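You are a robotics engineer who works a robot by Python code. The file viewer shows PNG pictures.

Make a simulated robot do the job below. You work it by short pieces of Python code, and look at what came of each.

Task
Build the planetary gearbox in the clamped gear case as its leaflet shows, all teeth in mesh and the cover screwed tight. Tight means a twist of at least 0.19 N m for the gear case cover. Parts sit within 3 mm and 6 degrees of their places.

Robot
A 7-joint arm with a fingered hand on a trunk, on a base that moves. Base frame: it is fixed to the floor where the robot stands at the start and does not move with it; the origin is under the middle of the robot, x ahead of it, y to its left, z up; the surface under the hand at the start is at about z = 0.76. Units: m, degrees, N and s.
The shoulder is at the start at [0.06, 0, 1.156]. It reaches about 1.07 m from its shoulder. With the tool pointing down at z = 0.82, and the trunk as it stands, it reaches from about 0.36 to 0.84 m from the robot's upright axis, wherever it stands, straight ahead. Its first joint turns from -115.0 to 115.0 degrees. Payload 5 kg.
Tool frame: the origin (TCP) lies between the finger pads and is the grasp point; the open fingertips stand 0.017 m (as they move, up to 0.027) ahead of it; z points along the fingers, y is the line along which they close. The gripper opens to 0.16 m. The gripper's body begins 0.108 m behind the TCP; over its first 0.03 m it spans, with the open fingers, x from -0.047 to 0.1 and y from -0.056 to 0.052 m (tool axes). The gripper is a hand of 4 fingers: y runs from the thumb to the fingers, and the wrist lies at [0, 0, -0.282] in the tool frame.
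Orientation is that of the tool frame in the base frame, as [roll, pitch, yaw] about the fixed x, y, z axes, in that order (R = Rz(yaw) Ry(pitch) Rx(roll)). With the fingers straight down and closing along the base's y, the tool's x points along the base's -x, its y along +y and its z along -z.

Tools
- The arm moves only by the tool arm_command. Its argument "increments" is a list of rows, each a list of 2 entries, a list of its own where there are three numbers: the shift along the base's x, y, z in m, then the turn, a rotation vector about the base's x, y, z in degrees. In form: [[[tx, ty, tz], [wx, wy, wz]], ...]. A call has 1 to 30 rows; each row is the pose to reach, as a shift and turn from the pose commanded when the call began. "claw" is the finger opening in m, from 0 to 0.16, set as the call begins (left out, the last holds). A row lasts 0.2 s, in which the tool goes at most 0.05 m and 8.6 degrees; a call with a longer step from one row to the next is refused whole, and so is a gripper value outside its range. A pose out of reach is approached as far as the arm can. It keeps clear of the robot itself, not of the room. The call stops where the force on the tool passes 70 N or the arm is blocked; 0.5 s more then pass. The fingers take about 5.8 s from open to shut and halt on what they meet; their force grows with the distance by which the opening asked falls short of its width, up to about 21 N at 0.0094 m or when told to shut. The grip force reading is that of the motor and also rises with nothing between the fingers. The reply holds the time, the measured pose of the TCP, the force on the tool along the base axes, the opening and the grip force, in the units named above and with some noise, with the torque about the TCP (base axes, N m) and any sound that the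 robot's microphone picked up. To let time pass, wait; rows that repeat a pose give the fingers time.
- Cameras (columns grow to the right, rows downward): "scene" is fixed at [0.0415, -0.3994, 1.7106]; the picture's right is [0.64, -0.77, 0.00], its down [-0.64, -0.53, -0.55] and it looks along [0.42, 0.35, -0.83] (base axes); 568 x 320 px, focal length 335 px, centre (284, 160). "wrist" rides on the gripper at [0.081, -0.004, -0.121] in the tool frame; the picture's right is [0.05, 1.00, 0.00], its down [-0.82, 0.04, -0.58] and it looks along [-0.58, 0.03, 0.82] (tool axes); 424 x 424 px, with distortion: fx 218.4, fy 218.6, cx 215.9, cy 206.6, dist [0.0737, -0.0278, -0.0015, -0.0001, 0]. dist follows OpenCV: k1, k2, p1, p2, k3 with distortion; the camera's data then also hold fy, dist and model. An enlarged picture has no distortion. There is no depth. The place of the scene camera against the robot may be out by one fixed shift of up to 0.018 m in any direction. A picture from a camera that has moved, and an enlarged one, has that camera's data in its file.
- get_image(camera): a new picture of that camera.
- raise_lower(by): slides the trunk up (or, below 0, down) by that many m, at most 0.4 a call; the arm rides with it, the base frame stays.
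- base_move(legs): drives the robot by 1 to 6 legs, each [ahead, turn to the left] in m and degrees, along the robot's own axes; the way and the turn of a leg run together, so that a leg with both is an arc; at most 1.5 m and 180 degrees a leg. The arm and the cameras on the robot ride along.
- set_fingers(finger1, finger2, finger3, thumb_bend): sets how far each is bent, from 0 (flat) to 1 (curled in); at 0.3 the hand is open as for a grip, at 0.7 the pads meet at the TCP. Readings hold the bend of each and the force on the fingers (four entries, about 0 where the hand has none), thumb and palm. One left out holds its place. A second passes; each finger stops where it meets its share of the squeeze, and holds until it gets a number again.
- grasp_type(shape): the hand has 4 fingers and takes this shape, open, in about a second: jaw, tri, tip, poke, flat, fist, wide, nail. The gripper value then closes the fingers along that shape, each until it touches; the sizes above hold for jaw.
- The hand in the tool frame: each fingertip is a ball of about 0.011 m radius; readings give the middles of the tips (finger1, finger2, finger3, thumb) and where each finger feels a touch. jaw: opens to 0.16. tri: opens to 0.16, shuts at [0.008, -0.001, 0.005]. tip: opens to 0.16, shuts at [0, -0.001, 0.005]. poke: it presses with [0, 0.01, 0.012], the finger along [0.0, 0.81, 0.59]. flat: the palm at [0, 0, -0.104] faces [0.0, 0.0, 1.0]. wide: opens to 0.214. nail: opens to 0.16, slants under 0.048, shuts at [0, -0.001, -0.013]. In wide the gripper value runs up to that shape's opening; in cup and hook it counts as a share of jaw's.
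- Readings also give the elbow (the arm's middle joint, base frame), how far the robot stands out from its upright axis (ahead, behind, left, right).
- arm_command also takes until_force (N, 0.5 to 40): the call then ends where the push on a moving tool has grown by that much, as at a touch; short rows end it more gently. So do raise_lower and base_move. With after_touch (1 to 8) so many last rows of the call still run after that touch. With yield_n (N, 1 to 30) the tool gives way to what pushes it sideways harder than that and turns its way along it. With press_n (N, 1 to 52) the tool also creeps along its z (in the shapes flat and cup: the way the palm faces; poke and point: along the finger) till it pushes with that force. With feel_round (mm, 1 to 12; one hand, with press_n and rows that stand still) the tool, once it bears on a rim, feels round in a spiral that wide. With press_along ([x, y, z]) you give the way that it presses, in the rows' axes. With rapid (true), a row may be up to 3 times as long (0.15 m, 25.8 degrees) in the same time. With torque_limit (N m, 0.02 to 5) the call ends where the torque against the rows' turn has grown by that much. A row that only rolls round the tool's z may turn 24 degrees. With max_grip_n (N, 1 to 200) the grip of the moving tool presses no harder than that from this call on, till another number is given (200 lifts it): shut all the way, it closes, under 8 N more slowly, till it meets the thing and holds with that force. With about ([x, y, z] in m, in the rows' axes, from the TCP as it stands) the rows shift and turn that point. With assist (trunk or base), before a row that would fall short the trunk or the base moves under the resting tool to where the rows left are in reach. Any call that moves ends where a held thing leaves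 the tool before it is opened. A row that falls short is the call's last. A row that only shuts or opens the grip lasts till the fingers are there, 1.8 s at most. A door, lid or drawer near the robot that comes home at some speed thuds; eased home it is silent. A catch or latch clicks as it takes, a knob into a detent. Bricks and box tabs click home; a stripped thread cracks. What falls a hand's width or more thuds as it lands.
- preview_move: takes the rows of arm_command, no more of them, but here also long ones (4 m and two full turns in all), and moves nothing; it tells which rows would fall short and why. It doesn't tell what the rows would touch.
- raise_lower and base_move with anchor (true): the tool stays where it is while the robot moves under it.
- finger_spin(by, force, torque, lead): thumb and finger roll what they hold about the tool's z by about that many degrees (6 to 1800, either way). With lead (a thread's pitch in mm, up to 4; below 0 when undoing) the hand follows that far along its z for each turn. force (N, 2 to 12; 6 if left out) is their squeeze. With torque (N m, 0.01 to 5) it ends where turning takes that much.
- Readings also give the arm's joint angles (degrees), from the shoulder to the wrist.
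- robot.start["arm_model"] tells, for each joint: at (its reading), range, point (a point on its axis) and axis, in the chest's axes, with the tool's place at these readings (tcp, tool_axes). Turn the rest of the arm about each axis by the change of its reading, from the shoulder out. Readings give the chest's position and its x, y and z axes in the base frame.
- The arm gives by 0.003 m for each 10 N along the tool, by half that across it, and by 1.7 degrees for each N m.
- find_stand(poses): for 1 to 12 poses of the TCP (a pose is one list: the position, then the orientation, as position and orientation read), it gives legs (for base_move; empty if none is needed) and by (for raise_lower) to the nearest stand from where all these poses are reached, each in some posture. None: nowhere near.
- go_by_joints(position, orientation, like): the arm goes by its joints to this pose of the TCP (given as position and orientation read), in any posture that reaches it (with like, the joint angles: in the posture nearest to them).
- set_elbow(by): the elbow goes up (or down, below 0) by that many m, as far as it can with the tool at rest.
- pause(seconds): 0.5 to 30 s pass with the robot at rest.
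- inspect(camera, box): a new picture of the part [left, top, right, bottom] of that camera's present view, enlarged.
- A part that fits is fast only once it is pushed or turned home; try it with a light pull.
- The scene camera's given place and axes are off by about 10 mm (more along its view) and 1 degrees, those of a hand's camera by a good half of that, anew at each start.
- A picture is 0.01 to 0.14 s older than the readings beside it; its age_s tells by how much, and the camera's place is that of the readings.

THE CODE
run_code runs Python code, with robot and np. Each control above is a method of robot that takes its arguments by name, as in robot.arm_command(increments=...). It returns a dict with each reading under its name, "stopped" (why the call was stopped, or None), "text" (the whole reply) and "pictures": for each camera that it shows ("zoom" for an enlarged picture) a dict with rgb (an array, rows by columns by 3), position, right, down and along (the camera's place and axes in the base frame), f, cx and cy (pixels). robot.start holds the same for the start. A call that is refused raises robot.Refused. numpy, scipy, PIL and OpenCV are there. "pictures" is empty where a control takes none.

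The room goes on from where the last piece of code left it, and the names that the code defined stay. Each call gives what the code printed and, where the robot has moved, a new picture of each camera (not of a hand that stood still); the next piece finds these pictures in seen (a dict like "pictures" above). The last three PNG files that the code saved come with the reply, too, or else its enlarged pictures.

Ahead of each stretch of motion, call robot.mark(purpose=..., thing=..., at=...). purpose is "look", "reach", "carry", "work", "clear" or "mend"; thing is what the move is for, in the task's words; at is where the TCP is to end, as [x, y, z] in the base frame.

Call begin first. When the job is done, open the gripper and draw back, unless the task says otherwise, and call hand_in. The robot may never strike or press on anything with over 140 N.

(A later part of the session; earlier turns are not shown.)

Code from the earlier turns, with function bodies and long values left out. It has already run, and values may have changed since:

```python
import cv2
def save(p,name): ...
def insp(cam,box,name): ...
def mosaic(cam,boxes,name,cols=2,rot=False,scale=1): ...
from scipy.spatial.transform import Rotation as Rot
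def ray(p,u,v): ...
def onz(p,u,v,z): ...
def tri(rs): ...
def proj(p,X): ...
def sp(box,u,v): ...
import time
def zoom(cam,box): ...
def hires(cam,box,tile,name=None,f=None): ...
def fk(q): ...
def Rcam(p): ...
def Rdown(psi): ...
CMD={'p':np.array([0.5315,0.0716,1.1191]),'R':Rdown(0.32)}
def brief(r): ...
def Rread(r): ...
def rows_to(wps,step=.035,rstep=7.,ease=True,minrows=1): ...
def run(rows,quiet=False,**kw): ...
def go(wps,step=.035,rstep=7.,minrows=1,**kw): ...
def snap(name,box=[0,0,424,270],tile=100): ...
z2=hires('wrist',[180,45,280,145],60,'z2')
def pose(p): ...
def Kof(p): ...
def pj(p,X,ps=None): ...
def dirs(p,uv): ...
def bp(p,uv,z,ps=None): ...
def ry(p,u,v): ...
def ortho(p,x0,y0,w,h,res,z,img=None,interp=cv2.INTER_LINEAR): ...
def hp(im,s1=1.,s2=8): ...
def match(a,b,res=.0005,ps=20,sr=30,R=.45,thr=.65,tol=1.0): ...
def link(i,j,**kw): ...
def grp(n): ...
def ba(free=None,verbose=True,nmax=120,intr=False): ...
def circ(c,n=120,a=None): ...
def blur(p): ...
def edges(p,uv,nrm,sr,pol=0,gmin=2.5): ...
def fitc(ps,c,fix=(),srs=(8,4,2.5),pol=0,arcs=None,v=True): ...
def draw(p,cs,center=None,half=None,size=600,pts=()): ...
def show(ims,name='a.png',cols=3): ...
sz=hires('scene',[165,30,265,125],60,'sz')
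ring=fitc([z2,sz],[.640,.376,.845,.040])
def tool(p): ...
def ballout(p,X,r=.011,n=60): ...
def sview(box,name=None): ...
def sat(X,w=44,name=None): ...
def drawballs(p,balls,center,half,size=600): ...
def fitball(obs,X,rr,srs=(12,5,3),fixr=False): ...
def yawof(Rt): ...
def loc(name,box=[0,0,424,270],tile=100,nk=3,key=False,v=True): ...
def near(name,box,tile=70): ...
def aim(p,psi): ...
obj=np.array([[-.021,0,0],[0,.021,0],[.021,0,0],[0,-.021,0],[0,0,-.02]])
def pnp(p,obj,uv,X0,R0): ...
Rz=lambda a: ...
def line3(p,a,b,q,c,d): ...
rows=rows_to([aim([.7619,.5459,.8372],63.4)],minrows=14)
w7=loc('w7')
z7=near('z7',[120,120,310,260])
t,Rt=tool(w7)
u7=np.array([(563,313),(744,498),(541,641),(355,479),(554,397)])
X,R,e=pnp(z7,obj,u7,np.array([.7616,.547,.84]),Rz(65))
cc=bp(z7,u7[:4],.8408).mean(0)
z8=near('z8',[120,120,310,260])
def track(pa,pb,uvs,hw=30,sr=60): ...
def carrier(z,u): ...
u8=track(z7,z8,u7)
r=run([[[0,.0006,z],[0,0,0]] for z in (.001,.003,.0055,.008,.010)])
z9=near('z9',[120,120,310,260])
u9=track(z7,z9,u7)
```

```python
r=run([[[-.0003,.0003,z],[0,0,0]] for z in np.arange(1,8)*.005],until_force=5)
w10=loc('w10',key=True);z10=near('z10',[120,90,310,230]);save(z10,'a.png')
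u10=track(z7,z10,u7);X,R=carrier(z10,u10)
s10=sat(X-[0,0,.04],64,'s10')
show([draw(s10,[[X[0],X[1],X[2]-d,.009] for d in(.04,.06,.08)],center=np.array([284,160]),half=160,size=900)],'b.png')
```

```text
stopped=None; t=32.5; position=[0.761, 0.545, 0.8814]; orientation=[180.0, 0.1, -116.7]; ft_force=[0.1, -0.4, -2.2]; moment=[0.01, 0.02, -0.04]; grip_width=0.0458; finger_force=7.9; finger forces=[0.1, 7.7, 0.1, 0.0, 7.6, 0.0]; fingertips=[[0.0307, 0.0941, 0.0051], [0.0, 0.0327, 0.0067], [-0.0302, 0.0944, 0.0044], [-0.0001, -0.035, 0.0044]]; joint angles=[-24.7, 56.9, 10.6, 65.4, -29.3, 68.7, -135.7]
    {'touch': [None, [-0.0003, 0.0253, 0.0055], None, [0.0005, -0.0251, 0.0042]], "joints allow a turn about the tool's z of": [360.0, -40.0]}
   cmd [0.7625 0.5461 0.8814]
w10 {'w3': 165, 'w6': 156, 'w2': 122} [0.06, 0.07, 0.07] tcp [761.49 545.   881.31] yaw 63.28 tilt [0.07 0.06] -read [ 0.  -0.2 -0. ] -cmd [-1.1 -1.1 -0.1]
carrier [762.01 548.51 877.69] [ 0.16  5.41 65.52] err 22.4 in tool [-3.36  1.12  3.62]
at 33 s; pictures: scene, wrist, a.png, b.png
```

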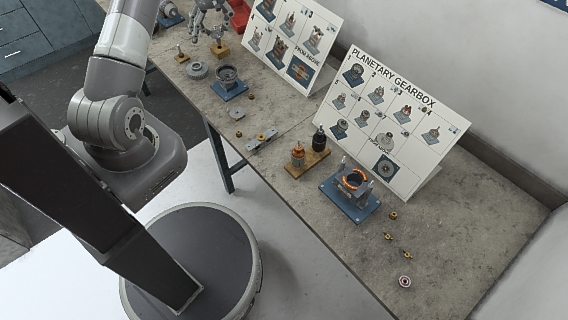

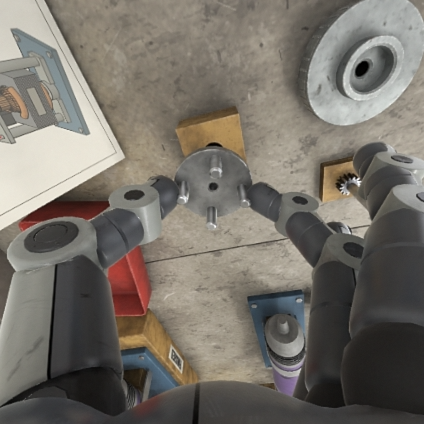

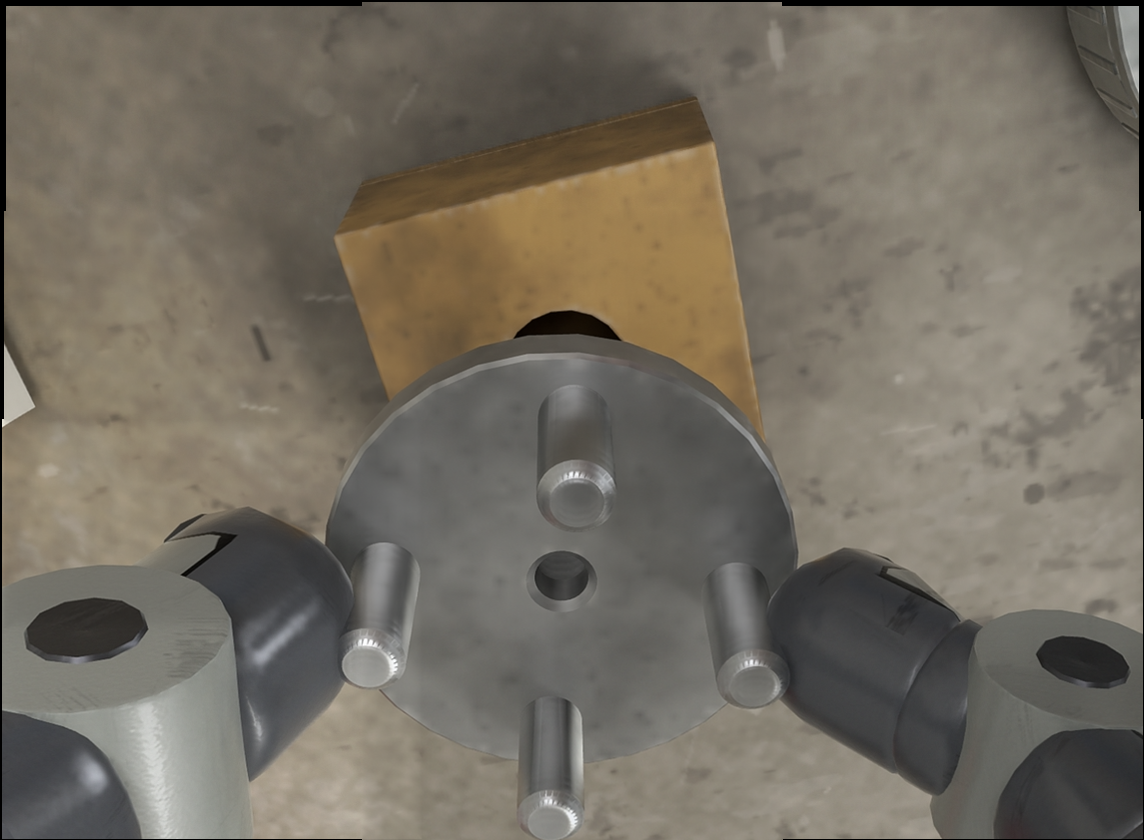

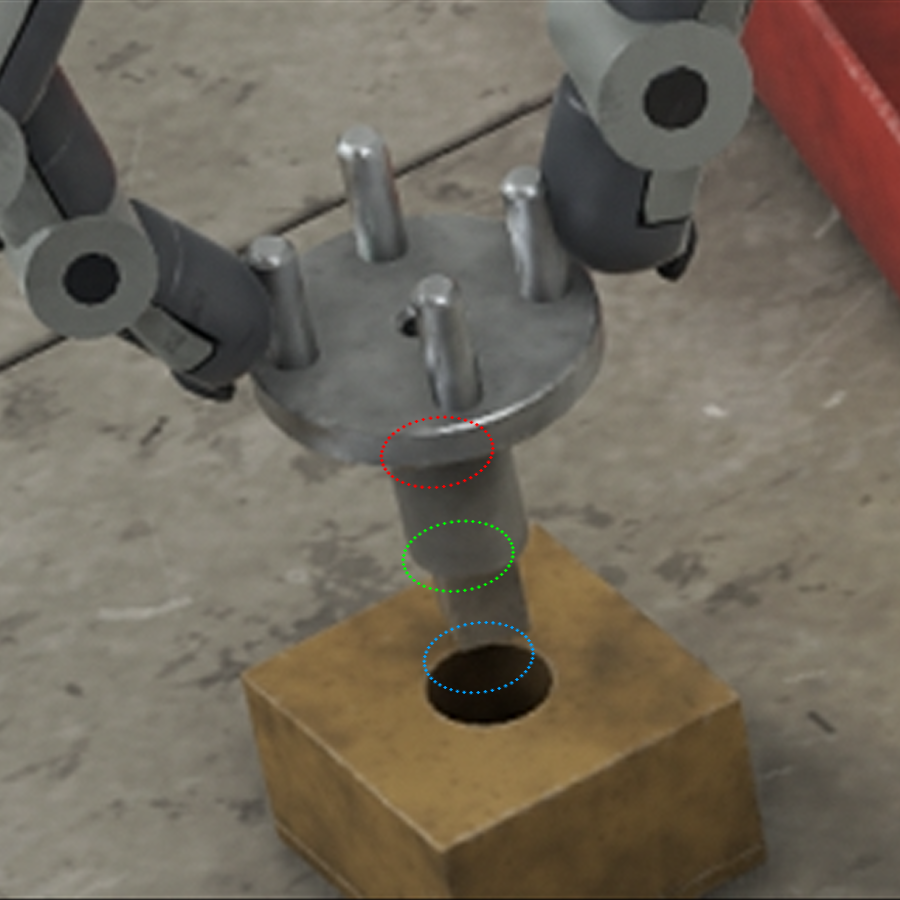

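```python
ring=fitc([z2,sz],ring)
r=go([aim([.755,.535,.925],60),aim([.70,.46,.95],38),aim([.645,.383,.945],21),aim([ring[0],ring[1],.935],20),aim([ring[0],ring[1],.903],20)],step=.025)
w11=loc('w11',key=True);z11=near('z11',[120,60,310,260]);save(z11,'a.png')
u11=track(z7,z11,u7);X,R=carrier(z11,u11)
s11=sat(X-[0,0,.04],80,'s11')
ring=fitc([z2,sz,z11],ring)
show([draw(s11,[[*(X-R[:,2]*d),rr] for d,rr in((.02,.028),(.06,.01),(.076,.008))]+[ring],center=np.array([284,160]),half=160,size=900)],'b.png')
```

```text
circle [639.79 375.56 844.74  39.59] n 236 med 0.55
stopped=None; t=35.9; position=[0.6398, 0.3743, 0.9019]; orientation=[-179.9, -0.4, -159.7]; ft_force=[1.3, 0.2, -2.9]; moment=[0.02, 0.02, 0.04]; grip_width=0.0457; finger_force=8.1; finger forces=[0.0, 7.6, 0.1, 0.0, 7.6, 0.0]; fingertips=[[0.0307, 0.0941, 0.0051], [0.0, 0.0327, 0.0067], [-0.0302, 0.0944, 0.0044], [-0.0001, -0.035, 0.0044]]; joint angles=[-19.3, 31.8, 2.4, 109.1, -14.1, 46.1, -99.0]
    {'touch': [None, [-0.0018, 0.0247, 0.0063], None, [0.0004, -0.025, 0.0033]], "joints allow a turn about the tool's z of": [360.0, -100.0]}
   cmd [0.6408 0.3767 0.9031]
w11 {'w2': 232, 'w6': 45, 'w10': 54} [0.08, 0.1, 0.09] tcp [639.37 374.89 903.14] yaw 20.30 tilt [-0.28 -0.25] -read [ 0.3  0.3 -0. ] -cmd [-1.5 -1.8  0. ]
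carrier [643.78 375.81 898.96] [-2.52 -3.75 18.89] err 19.5 in tool [-4.48 -0.66  4.15]
circle [639.56 375.29 844.75  39.84] n 314 med 0.4
at 36 s; pictures: scene, wrist, a.png, b.png
```

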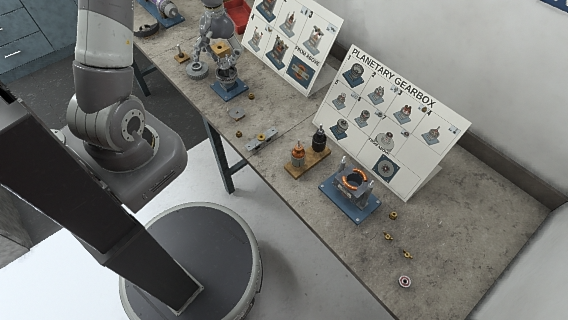

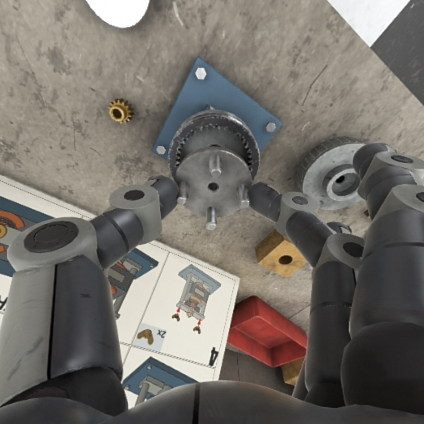

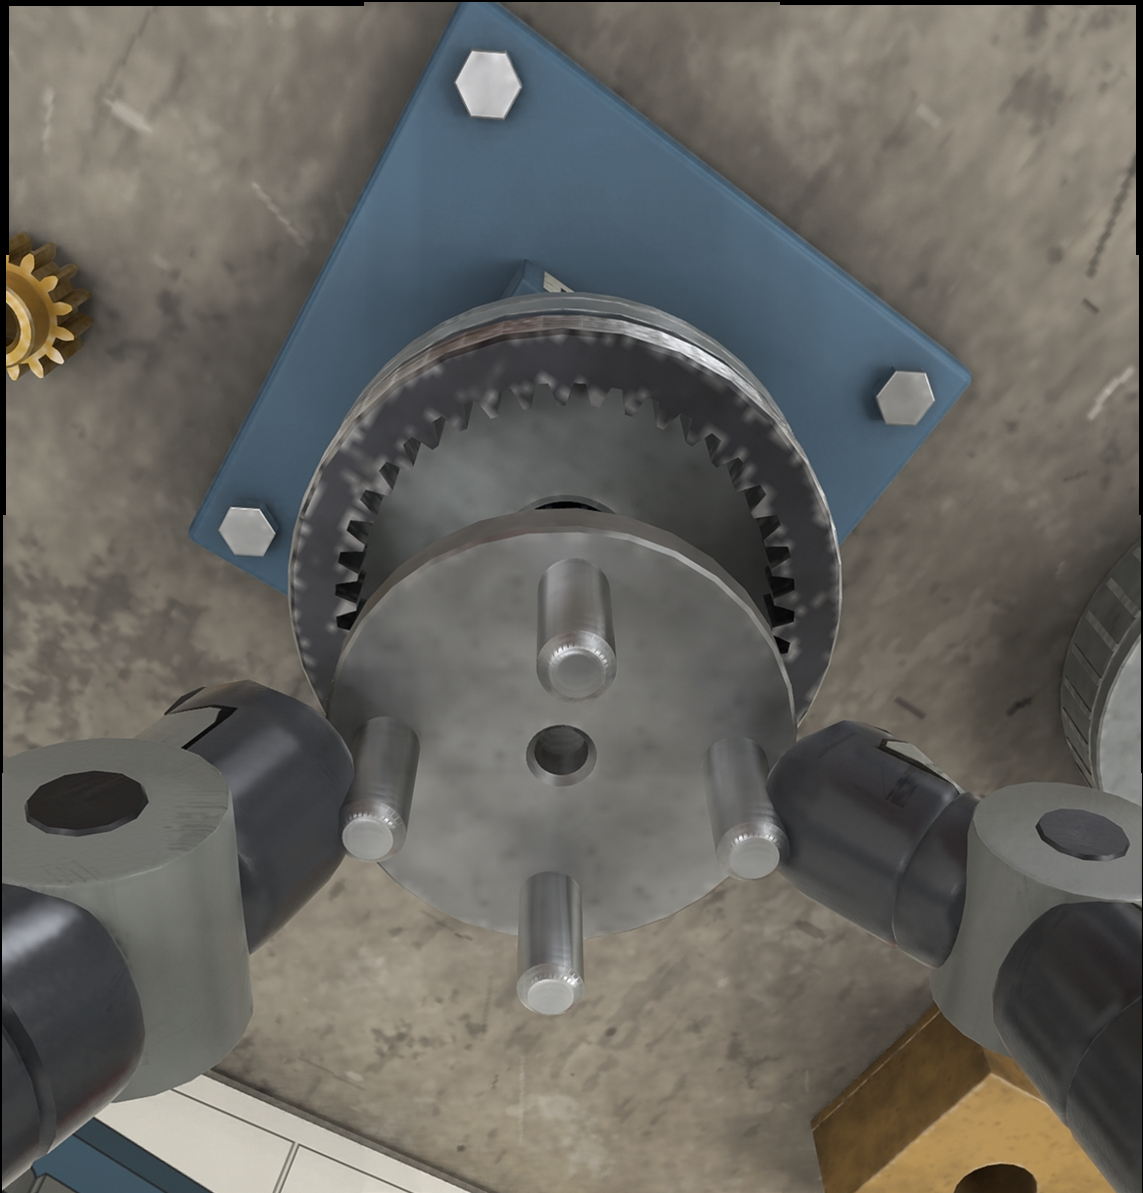

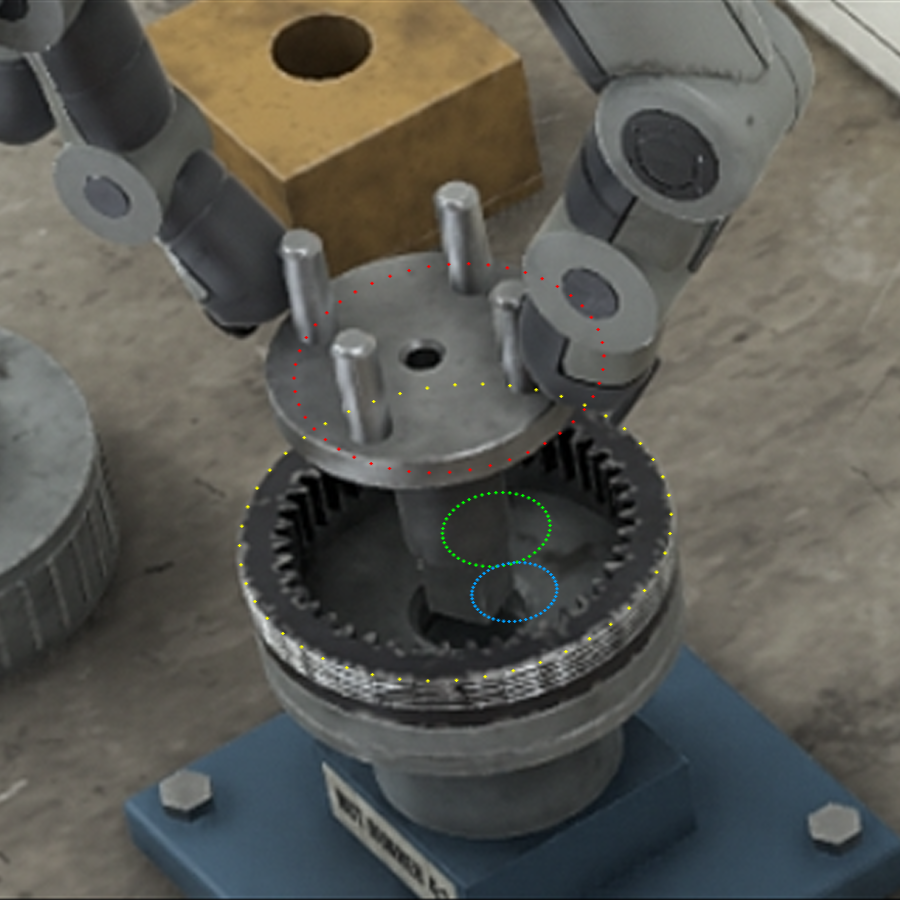

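```python
u11=np.array([(575,672),(755,856),(549,995),(368,838),(561,755)])
X,R=carrier(z11,u11)
print('spread',w11['spread'],z11['position']-w11['position'],'shoulder',X-R[:,2]*.06,ring)
print(u11-[z11['cx'],z11['cy']]-(u9-[z9['cx'],z9['cy']]))
show([draw(s11,[[*(X-R[:,2]*d),rr] for d,rr in((.02,.028),(.06,.01),(.076,.008))]+[ring],center=np.array([284,160]),half=160,size=900)],'b.png')
```

```text
carrier [639.61 375.32 905.63] [-0.86  0.29 19.41] err 1.7 in tool [-0.35  0.31 -2.5 ]
spread [0. 0. 0.] [-0.  0.  0.] shoulder [0.6396 0.3744 0.8456] [0.6396 0.3753 0.8448 0.0398]
[[-0.6902 -1.2038]
 [ 2.1001 -0.1004]
 [-0.9542 -2.0549]
 [ 0.9444  1.5464]
 [-1.8231  0.8102]]
at 36 s; pictures: b.png
```

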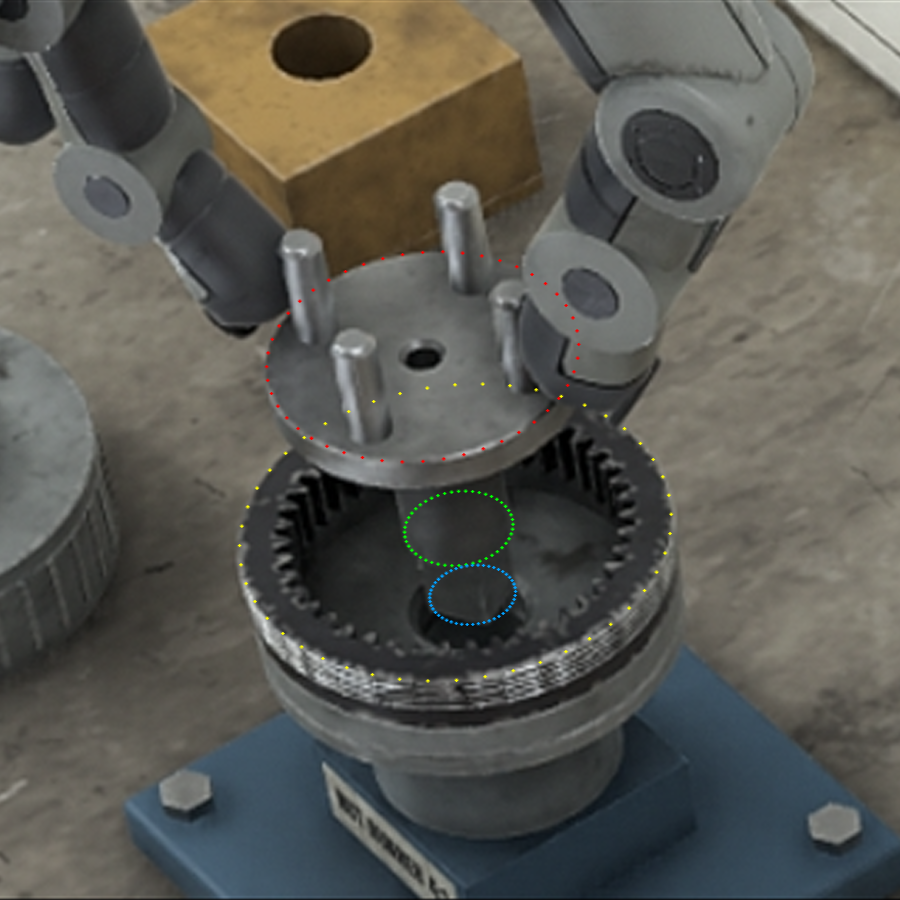

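```python
r=run([[[0,.0002,-z],[0,0,0]] for z in np.linspace(.005,.0395,8)],until_force=3)
w12=loc('w12');z12=near('z12',[120,80,310,260]);save(z12,'a.png')
save(sat(CMD['t']-[0,0,.01],60),'b.png')
```

```text
stopped=None; t=37.9; position=[0.6405, 0.3757, 0.8642]; orientation=[179.9, -0.1, -159.7]; ft_force=[-1.2, -0.8, -1.4]; moment=[-0.01, 0.01, 0.03]; grip_width=0.0457; finger_force=8.0; finger forces=[0.0, 7.3, 0.0, 0.1, 8.0, 0.0]; fingertips=[[0.0307, 0.0941, 0.0051], [0.0, 0.0327, 0.0067], [-0.0302, 0.0944, 0.0044], [-0.0001, -0.035, 0.0044]]; joint angles=[-19.1, 36.1, 2.6, 109.2, -13.1, 40.5, -97.0]
    {'touch': [None, [-0.0006, 0.025, 0.0061], None, [0.0002, -0.0252, 0.0038]], "joints allow a turn about the tool's z of": [360.0, -100.0]}
   cmd [0.6408 0.3769 0.8636]
w12 {'w11': 233, 'w2': 199, 'w6': 27} [0.07, 0.08, 0.07] tcp [640.63 376.33 863.94] yaw 20.27 tilt [-0.04 -0.01] -read [ 0.7  0.5 -0.2] -cmd [-0.2 -0.5  0.3]
at 38 s; pictures: scene, wrist, a.png, b.png
```

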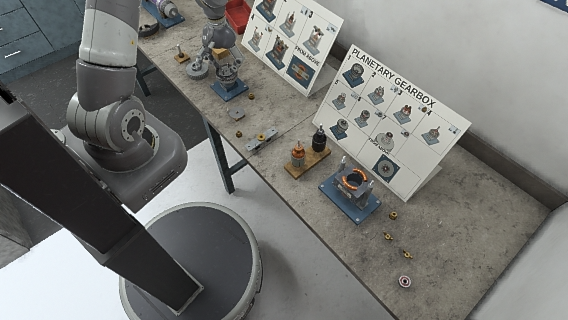

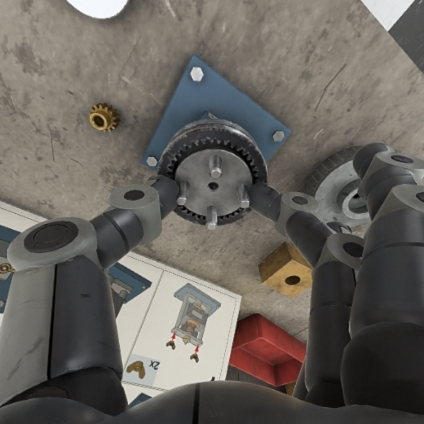

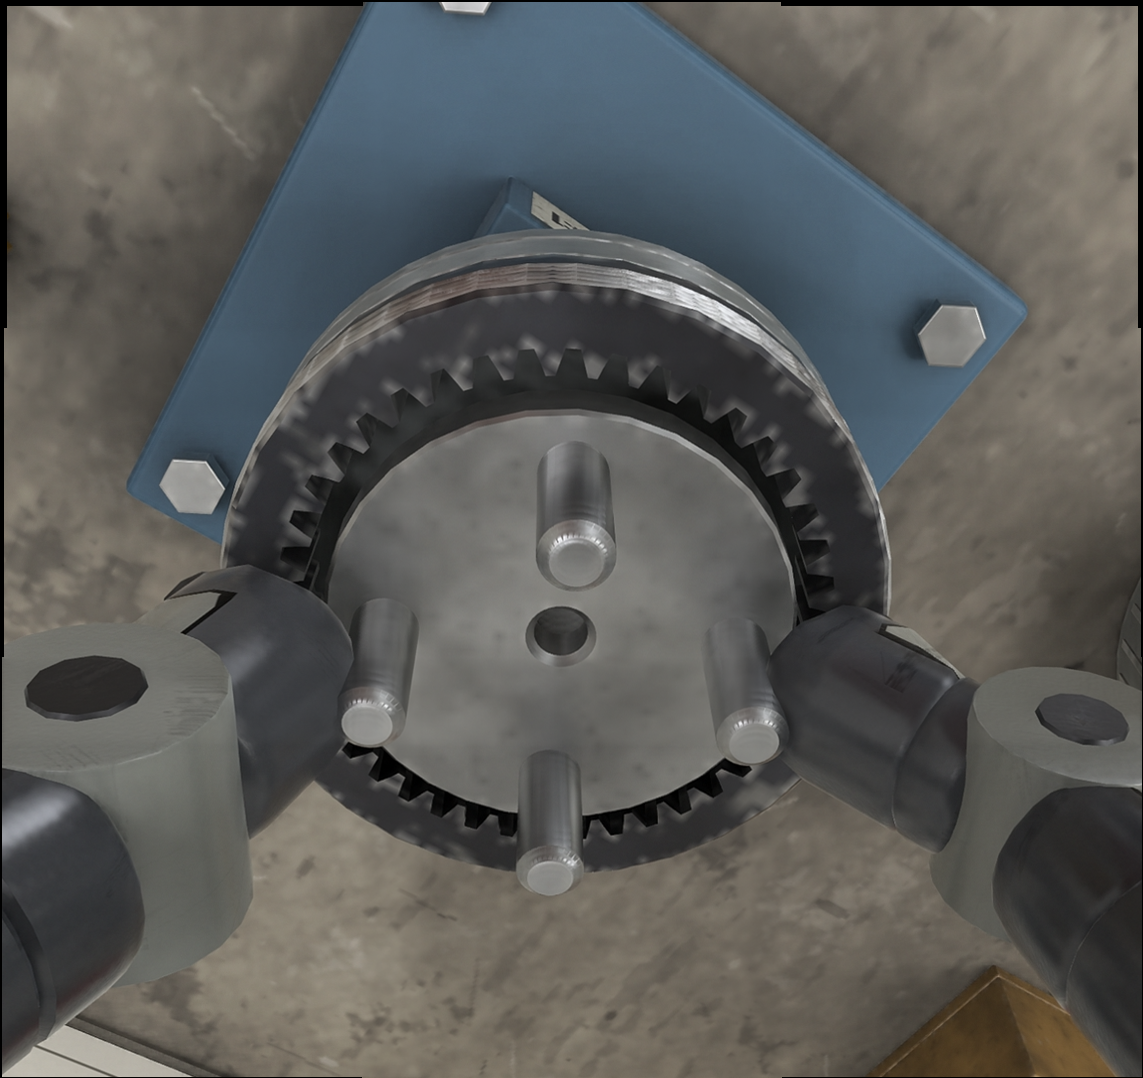

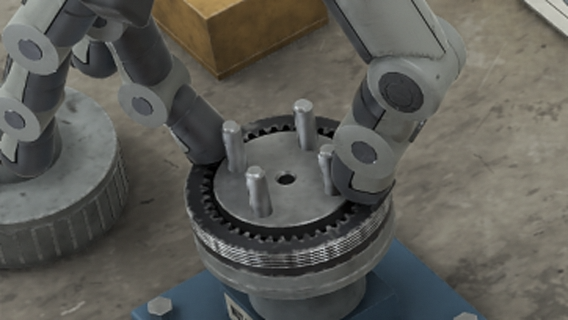

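```python
robot.mark(purpose='clear',thing='planet carrier',at=[0.640,0.375,0.863])
r=run([[[-.0006,-.0006,-.0007],[0,0,0]],[[-.0009,-.0009,-.001],[0,0,0]]],claw=.054)
w13=loc('w13',key=True);z13=near('z13',[120,80,310,260]);save(z13,'a.png')
s13=sat(CMD['t']-[0,0,.01],60,'s13');save(s13,'b.png')
```

```text
stopped=None; t=38.8; position=[0.6395, 0.3752, 0.8634]; orientation=[179.8, 0.0, -159.7]; ft_force=[0.6, 0.1, 1.5]; moment=[0.03, 0.02, 0.02]; grip_width=0.0518; finger_force=0.1; finger forces=[0.0, 2.0, 0.0, 0.1, 0.1, 0.0]; fingertips=[[0.0307, 0.0941, 0.0051], [0.0, 0.0345, 0.0067], [-0.0302, 0.0944, 0.0044], [0.0001, -0.0382, 0.0036]]; joint angles=[-18.9, 36.0, 2.8, 109.5, -12.9, 40.1, -97.0]
    {'touch': [None, [0.0008, 0.0341, 0.0185], None, None], "joints allow a turn about the tool's z of": [360.0, -100.0]}
   cmd [0.6399 0.376  0.8626]
w13 {'w11': 224, 'w2': 187, 'w6': 27} [0.07, 0.08, 0.05] tcp [639.71 375.55 863.32] yaw 20.30 tilt [0.02 0.15] -read [ 0.6  0.2 -0.1] -cmd [-0.2 -0.4  0.7]
at 39 s; pictures: scene, wrist, a.png, b.png
```

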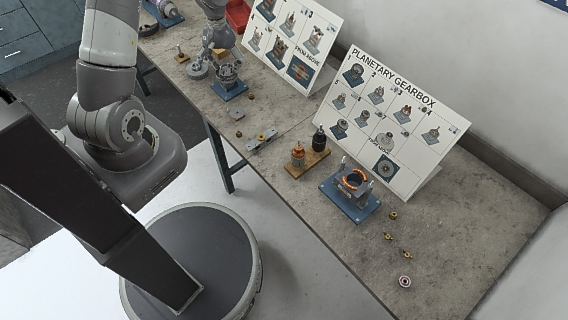

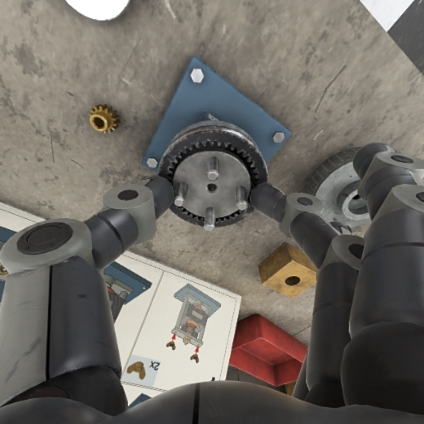

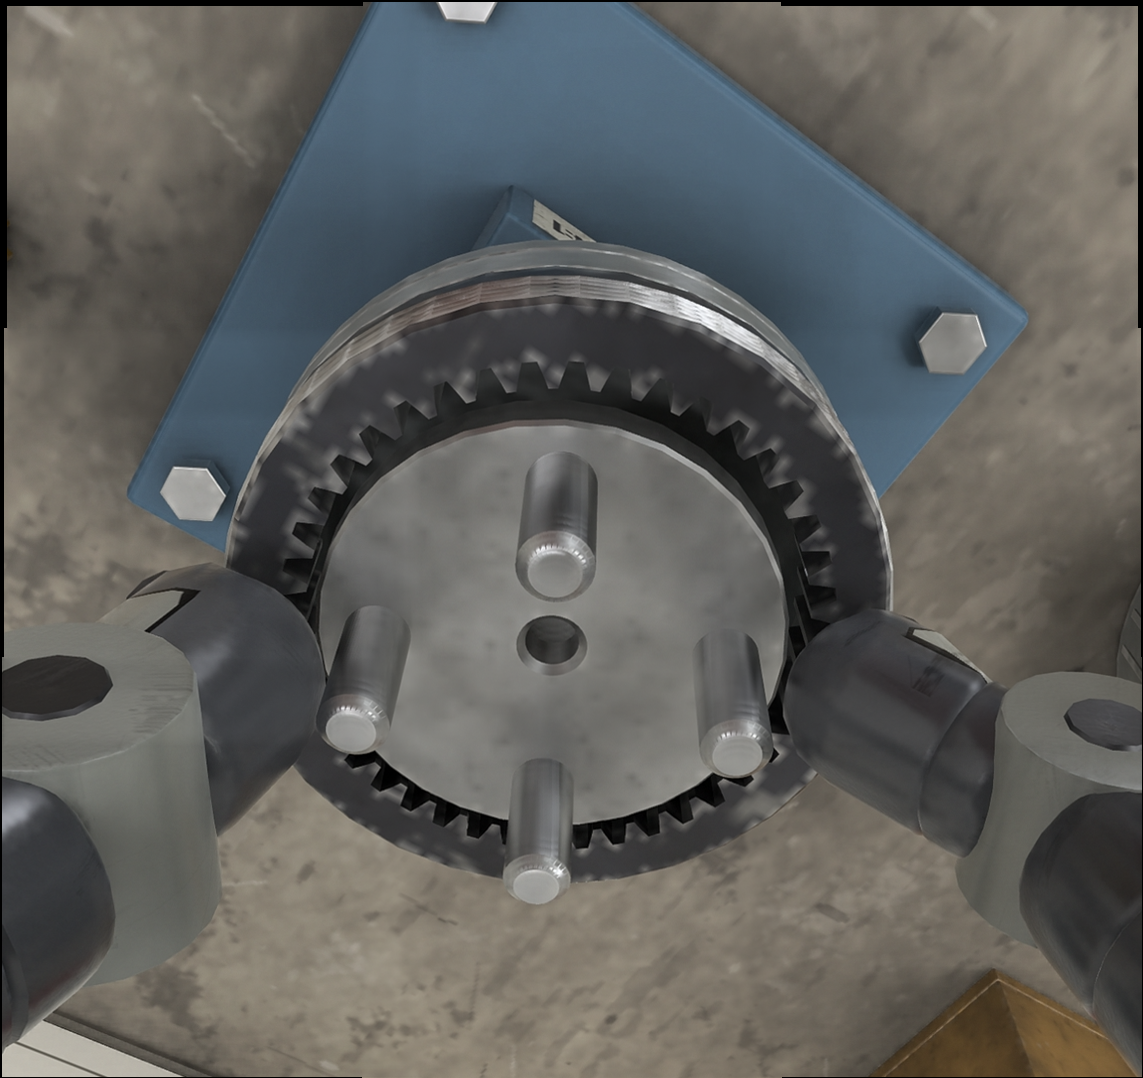

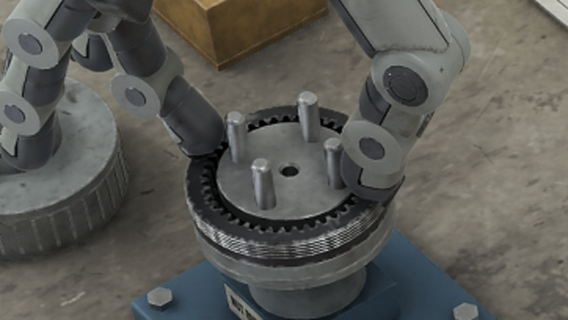

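```python
X,R=carrier(z13,np.array([(555,574),(737,754),(536,886),(350,732),(552,645)]))
X,R=carrier(z12,np.array([(575,563),(754,741),(548,877),(367,724),(561,635)]))
time.sleep(2)
q=near('z13b',[120,80,310,260]);save(q,'a.png');print(q['position'],z13['position'])
print(r['text'])
```

```text
carrier [641.7  374.65 866.41] [ 1.33  2.17 19.96] err 1.1 in tool [-1.56 -1.52 -3.09]
carrier [640.98 376.73 866.53] [-0.9   2.33 19.29] err 1.9 in tool [-0.47  0.25 -2.59]
[0.5643 0.3431 0.9845] [0.5643 0.3431 0.9845]
t: 38.8
position: [0.6395, 0.3752, 0.8634]
orientation: [179.8, 0.0, -159.7]
ft_force: [0.6, 0.1, 1.5]
moment: [0.03, 0.02, 0.02]
grip_width: 0.0518
finger_force: 0.1
shape: tip
bend: [0.27, 0.58, 0.27, 0.57]
finger forces: [0.0, 2.0, 0.0, 0.1, 0.1, 0.0]
fingertips: [[0.0307, 0.0941, 0.0051], [0.0, 0.0345, 0.0067], [-0.0302, 0.0944, 0.0044], [0.0001, -0.0382, 0.0036]]
touch: [-, [0.0008, 0.0341, 0.0185], -, -]
joint angles: [-18.9, 36.0, 2.8, 109.5, -12.9, 40.1, -97.0]
elbow: [0.404, 0.2745, 1.445]
joints allow a turn about the tool's z of: [360.0, -100.0]
trunk travel left (down, up): [-0.766, 0.224]
robot x, y, heading: [0.1037, 0.1869, 0.5]
stands out: [0.603, 0.302, 0.345, 0.345]
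chest position: [0.1016, 0.1861, 1.1572]
chest axes: [[1.0, 0.0068, 0.0], [-0.0068, 1.0, -0.0001], [0.0, 0.0001, 1.0]]
at 39 s; pictures: a.png
```

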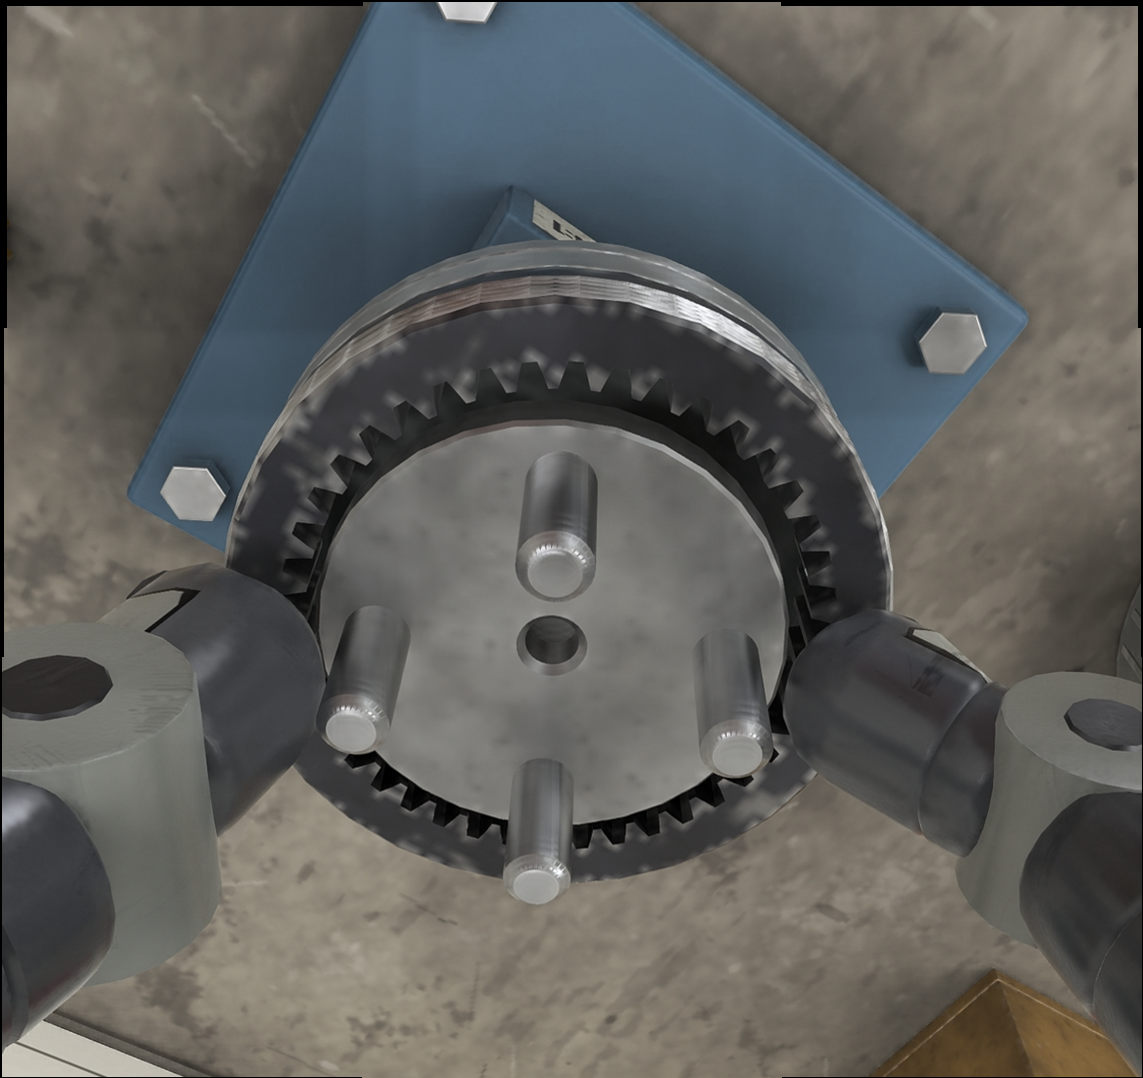

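```python
def gam(im,g=.45,mx=255): return (np.clip(im/mx,0,1)**g*255).astype(np.uint8)
cx,cy=ring[:2]
cs=[[cx,cy,z,.0103] for z in (.823,.81,.80,.79,.78,.77)]
c0=pj(z2,[cx,cy,.82])[0]
show([gam(draw(z2,[],c0,80,800),.5,130),gam(draw(z2,cs,c0,80,800),.5,130),draw(sz,[[cx,cy,z,.02] for z in (.823,.81,.80,.79,.78,.77)],pj(sz,[cx,cy,.81])[0],220,800),gam(draw(s10,[],np.array([292,210]),60,800),.7,180)],cols=2)
```

```text
at 39 s; pictures: a.png
```

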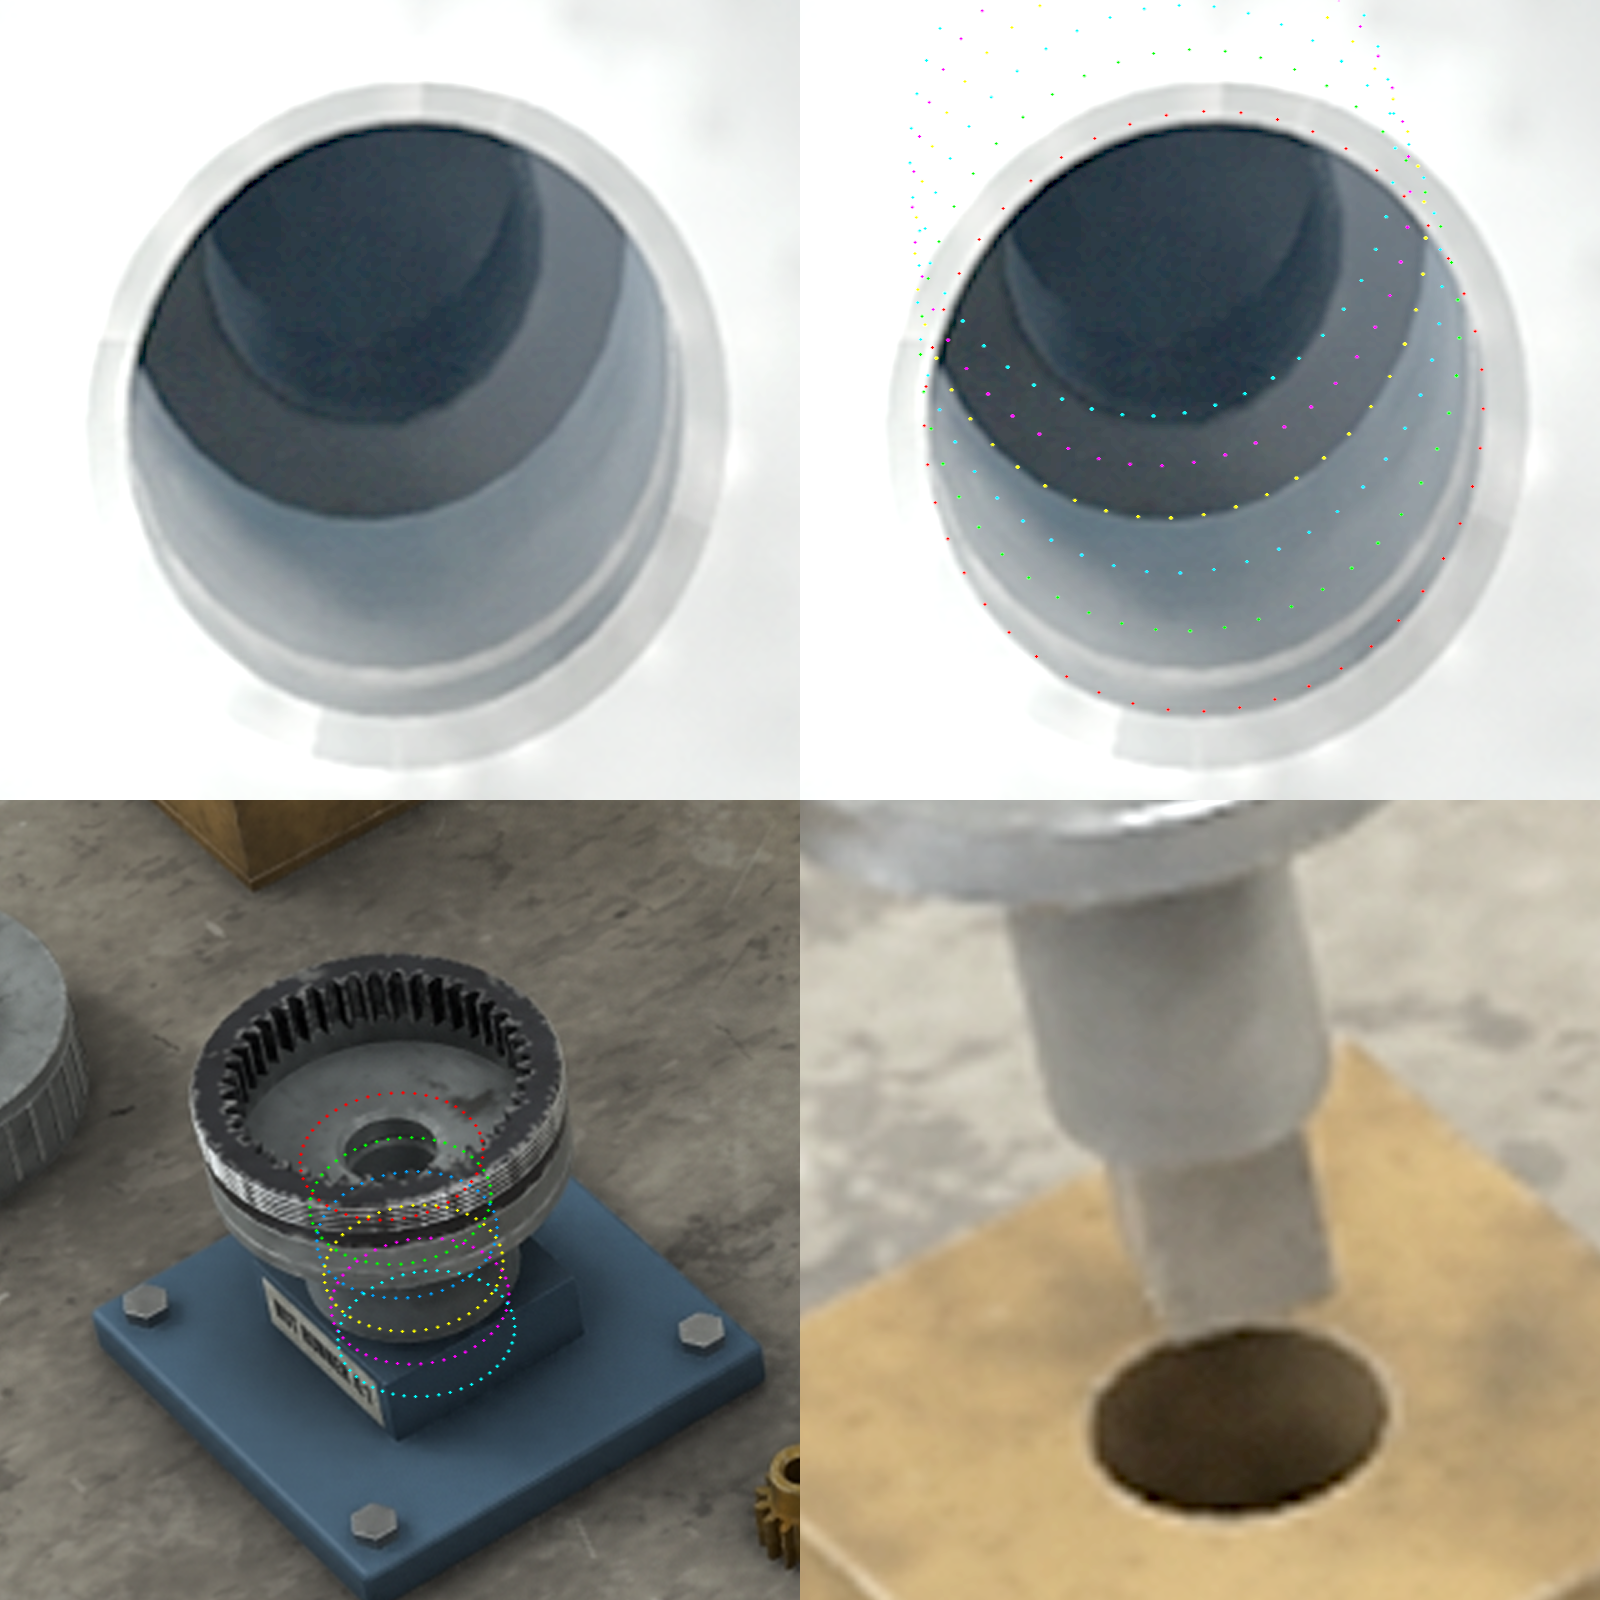

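```python
ring=fitc([z2,sz,z11,z13],ring)
c1=fitc([z2],[cx,cy,.8225,.0103],fix=(2,),srs=(3,2));c2=fitc([z2],[cx,cy,.824,.012],fix=(2,),srs=(3,2))
robot.mark(purpose='mend',thing='planet carrier',at=[0.6396,0.3753,0.864])
r=go([aim([.6410,.3760,.8662],20.1)],minrows=1)
r=run([[[0,0,0],[0,0,0]]],claw=.043)
w14=loc('w14');z14=near('z14',[120,80,310,260]);save(z14,'a.png')
u14=track(z13,z14,[(555,574),(737,754),(536,886),(350,732),(552,645)],hw=26,sr=40);X,R=carrier(z14,u14)
```

```text
circle [639.54 375.26 844.88  39.82] n 406 med 0.42
circle [639.94 375.38 822.5   10.28] n 120 med 0.12
circle [639.94 375.38 824.    11.82] n 120 med 0.12
stopped=None; t=39.7; position=[0.64, 0.375, 0.8666]; orientation=[179.9, 0.0, -159.7]; ft_force=[0.9, -0.1, -1.1]; moment=[-0.03, -0.04, 0.02]; grip_width=0.0543; finger_force=0.0; finger forces=[0.0, 0.1, 0.0, 0.0, 0.2, 0.0]; fingertips=[[0.0307, 0.0941, 0.0051], [-0.0001, 0.0389, 0.0067], [-0.0302, 0.0944, 0.0044], [0.0001, -0.0382, 0.0036]]; joint angles=[-19.0, 35.8, 2.7, 109.3, -13.1, 40.5, -97.1]
    {"joints allow a turn about the tool's z of": [360.0, -100.0]}
   cmd [0.6412 0.3764 0.8655]
stopped=None; t=40.8; position=[0.6403, 0.3746, 0.8663]; orientation=[-180.0, -0.3, -160.1]; ft_force=[-0.5, -0.4, -1.0]; moment=[-0.01, 0.01, 0.01]; grip_width=0.0465; finger_force=9.2; finger forces=[0.0, 7.9, 0.0, 0.0, 8.5, 0.0]; fingertips=[[0.0303, 0.1137, -0.006], [-0.001, 0.0317, 0.0064], [-0.0298, 0.1133, -0.0058], [-0.0006, -0.0366, 0.0038]]; joint angles=[-19.2, 36.0, 2.5, 109.0, -13.2, 41.0, -96.8]
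    {'mean force': [-0.2, -0.39, 0.18], 'touch': [None, [0.0003, 0.0238, 0.0062], None, [0.0002, -0.0263, 0.0043]], "joints allow a turn about the tool's z of": [360.0, -100.0]}
   cmd [0.6412 0.3764 0.8655]
w14 {'w13': 258, 'w11': 234, 'w2': 202} [0.07, 0.08, 0.08] tcp [640.61 375.69 865.26] yaw 19.92 tilt [-0.2  -0.19] -read [ 0.2  0.6 -0.7] -cmd [-0.6 -0.7 -0.2]
carrier [641.49 375.29 866.52] [ 0.68  2.21 19.7 ] err 1.1 in tool [-0.68 -0.67 -1.26]
at 41 s; pictures: scene, wrist, a.png
```

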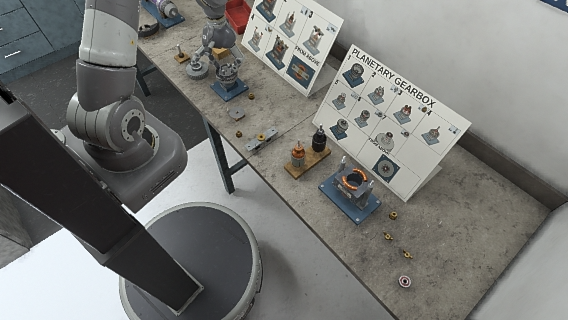

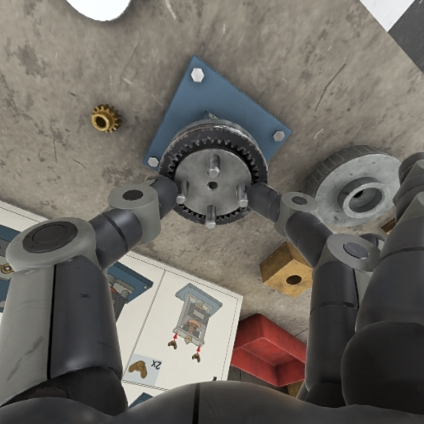

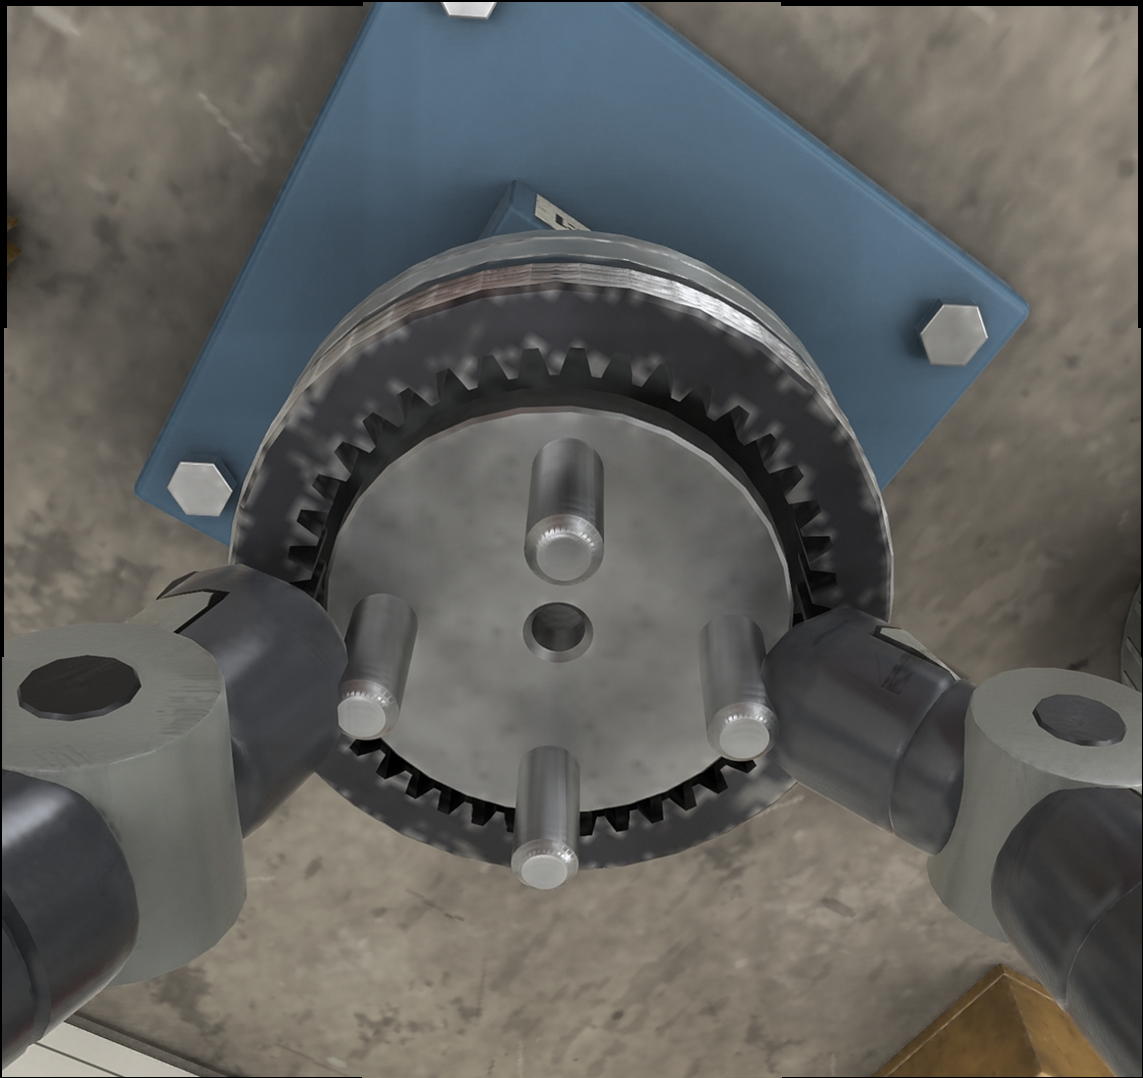

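```python
def pivot_rows(pt,seq):
    pt=np.array(pt);return [[list(map(float,np.array(s)+pt-Rot.from_rotvec(w,degrees=True).apply(pt))),list(map(float,w))] for s,w in seq]
seq=[([0,0,0],[-.15,-.8,0]),([0,0,-.0002],[-.3,-1.6,0]),([0,0,-.0004],[-.4,-2.3,0]),([0,0,-.0006],[-.45,-2.8,0]),([.0002,0,-.0008],[-.4,-2.3,0])]
r=run(pivot_rows([0,0,-.051],seq))
w15=loc('w15');z15=near('z15',[120,80,310,260]);save(z15,'a.png')
u15=track(z14,z15,u14,hw=26,sr=40);X,R=carrier(z15,u15)
```

```text
stopped=None; t=42.3; position=[0.639, 0.3763, 0.8646]; orientation=[-178.7, 2.0, -160.0]; ft_force=[-0.9, 0.9, 1.2]; moment=[0.04, 0.0, -0.02]; grip_width=0.0456; finger_force=4.9; finger forces=[0.0, 5.2, 0.0, 0.1, 5.0, 0.0]; fingertips=[[0.03, 0.0935, 0.0049], [-0.0007, 0.0334, 0.0058], [-0.0304, 0.0931, 0.0032], [-0.0006, -0.0366, 0.0038]]; joint angles=[-21.0, 34.7, 1.3, 111.6, -13.5, 36.8, -93.5]
    {'touch': [None, [-0.0009, 0.0244, 0.0057], None, [-0.0006, -0.0247, 0.0039]], "joints allow a turn about the tool's z of": [350.0, -110.0]}
   cmd [0.6394 0.3768 0.8647]
w15 {'w13': 239, 'w11': 239, 'w2': 196} [0.08, 0.08, 0.07] tcp [638.14 375.79 865.16] yaw 19.87 tilt [ 2.44 -0.55] -read [ 0.1 -0.1  0.3] -cmd [-1.2 -1.   0.5]
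carrier [638.82 375.9  866.1 ] [-0.86 -0.11 19.43] err 1.4 in tool [-0.71 -0.15 -0.91]
at 42 s; pictures: scene, wrist, a.png
```

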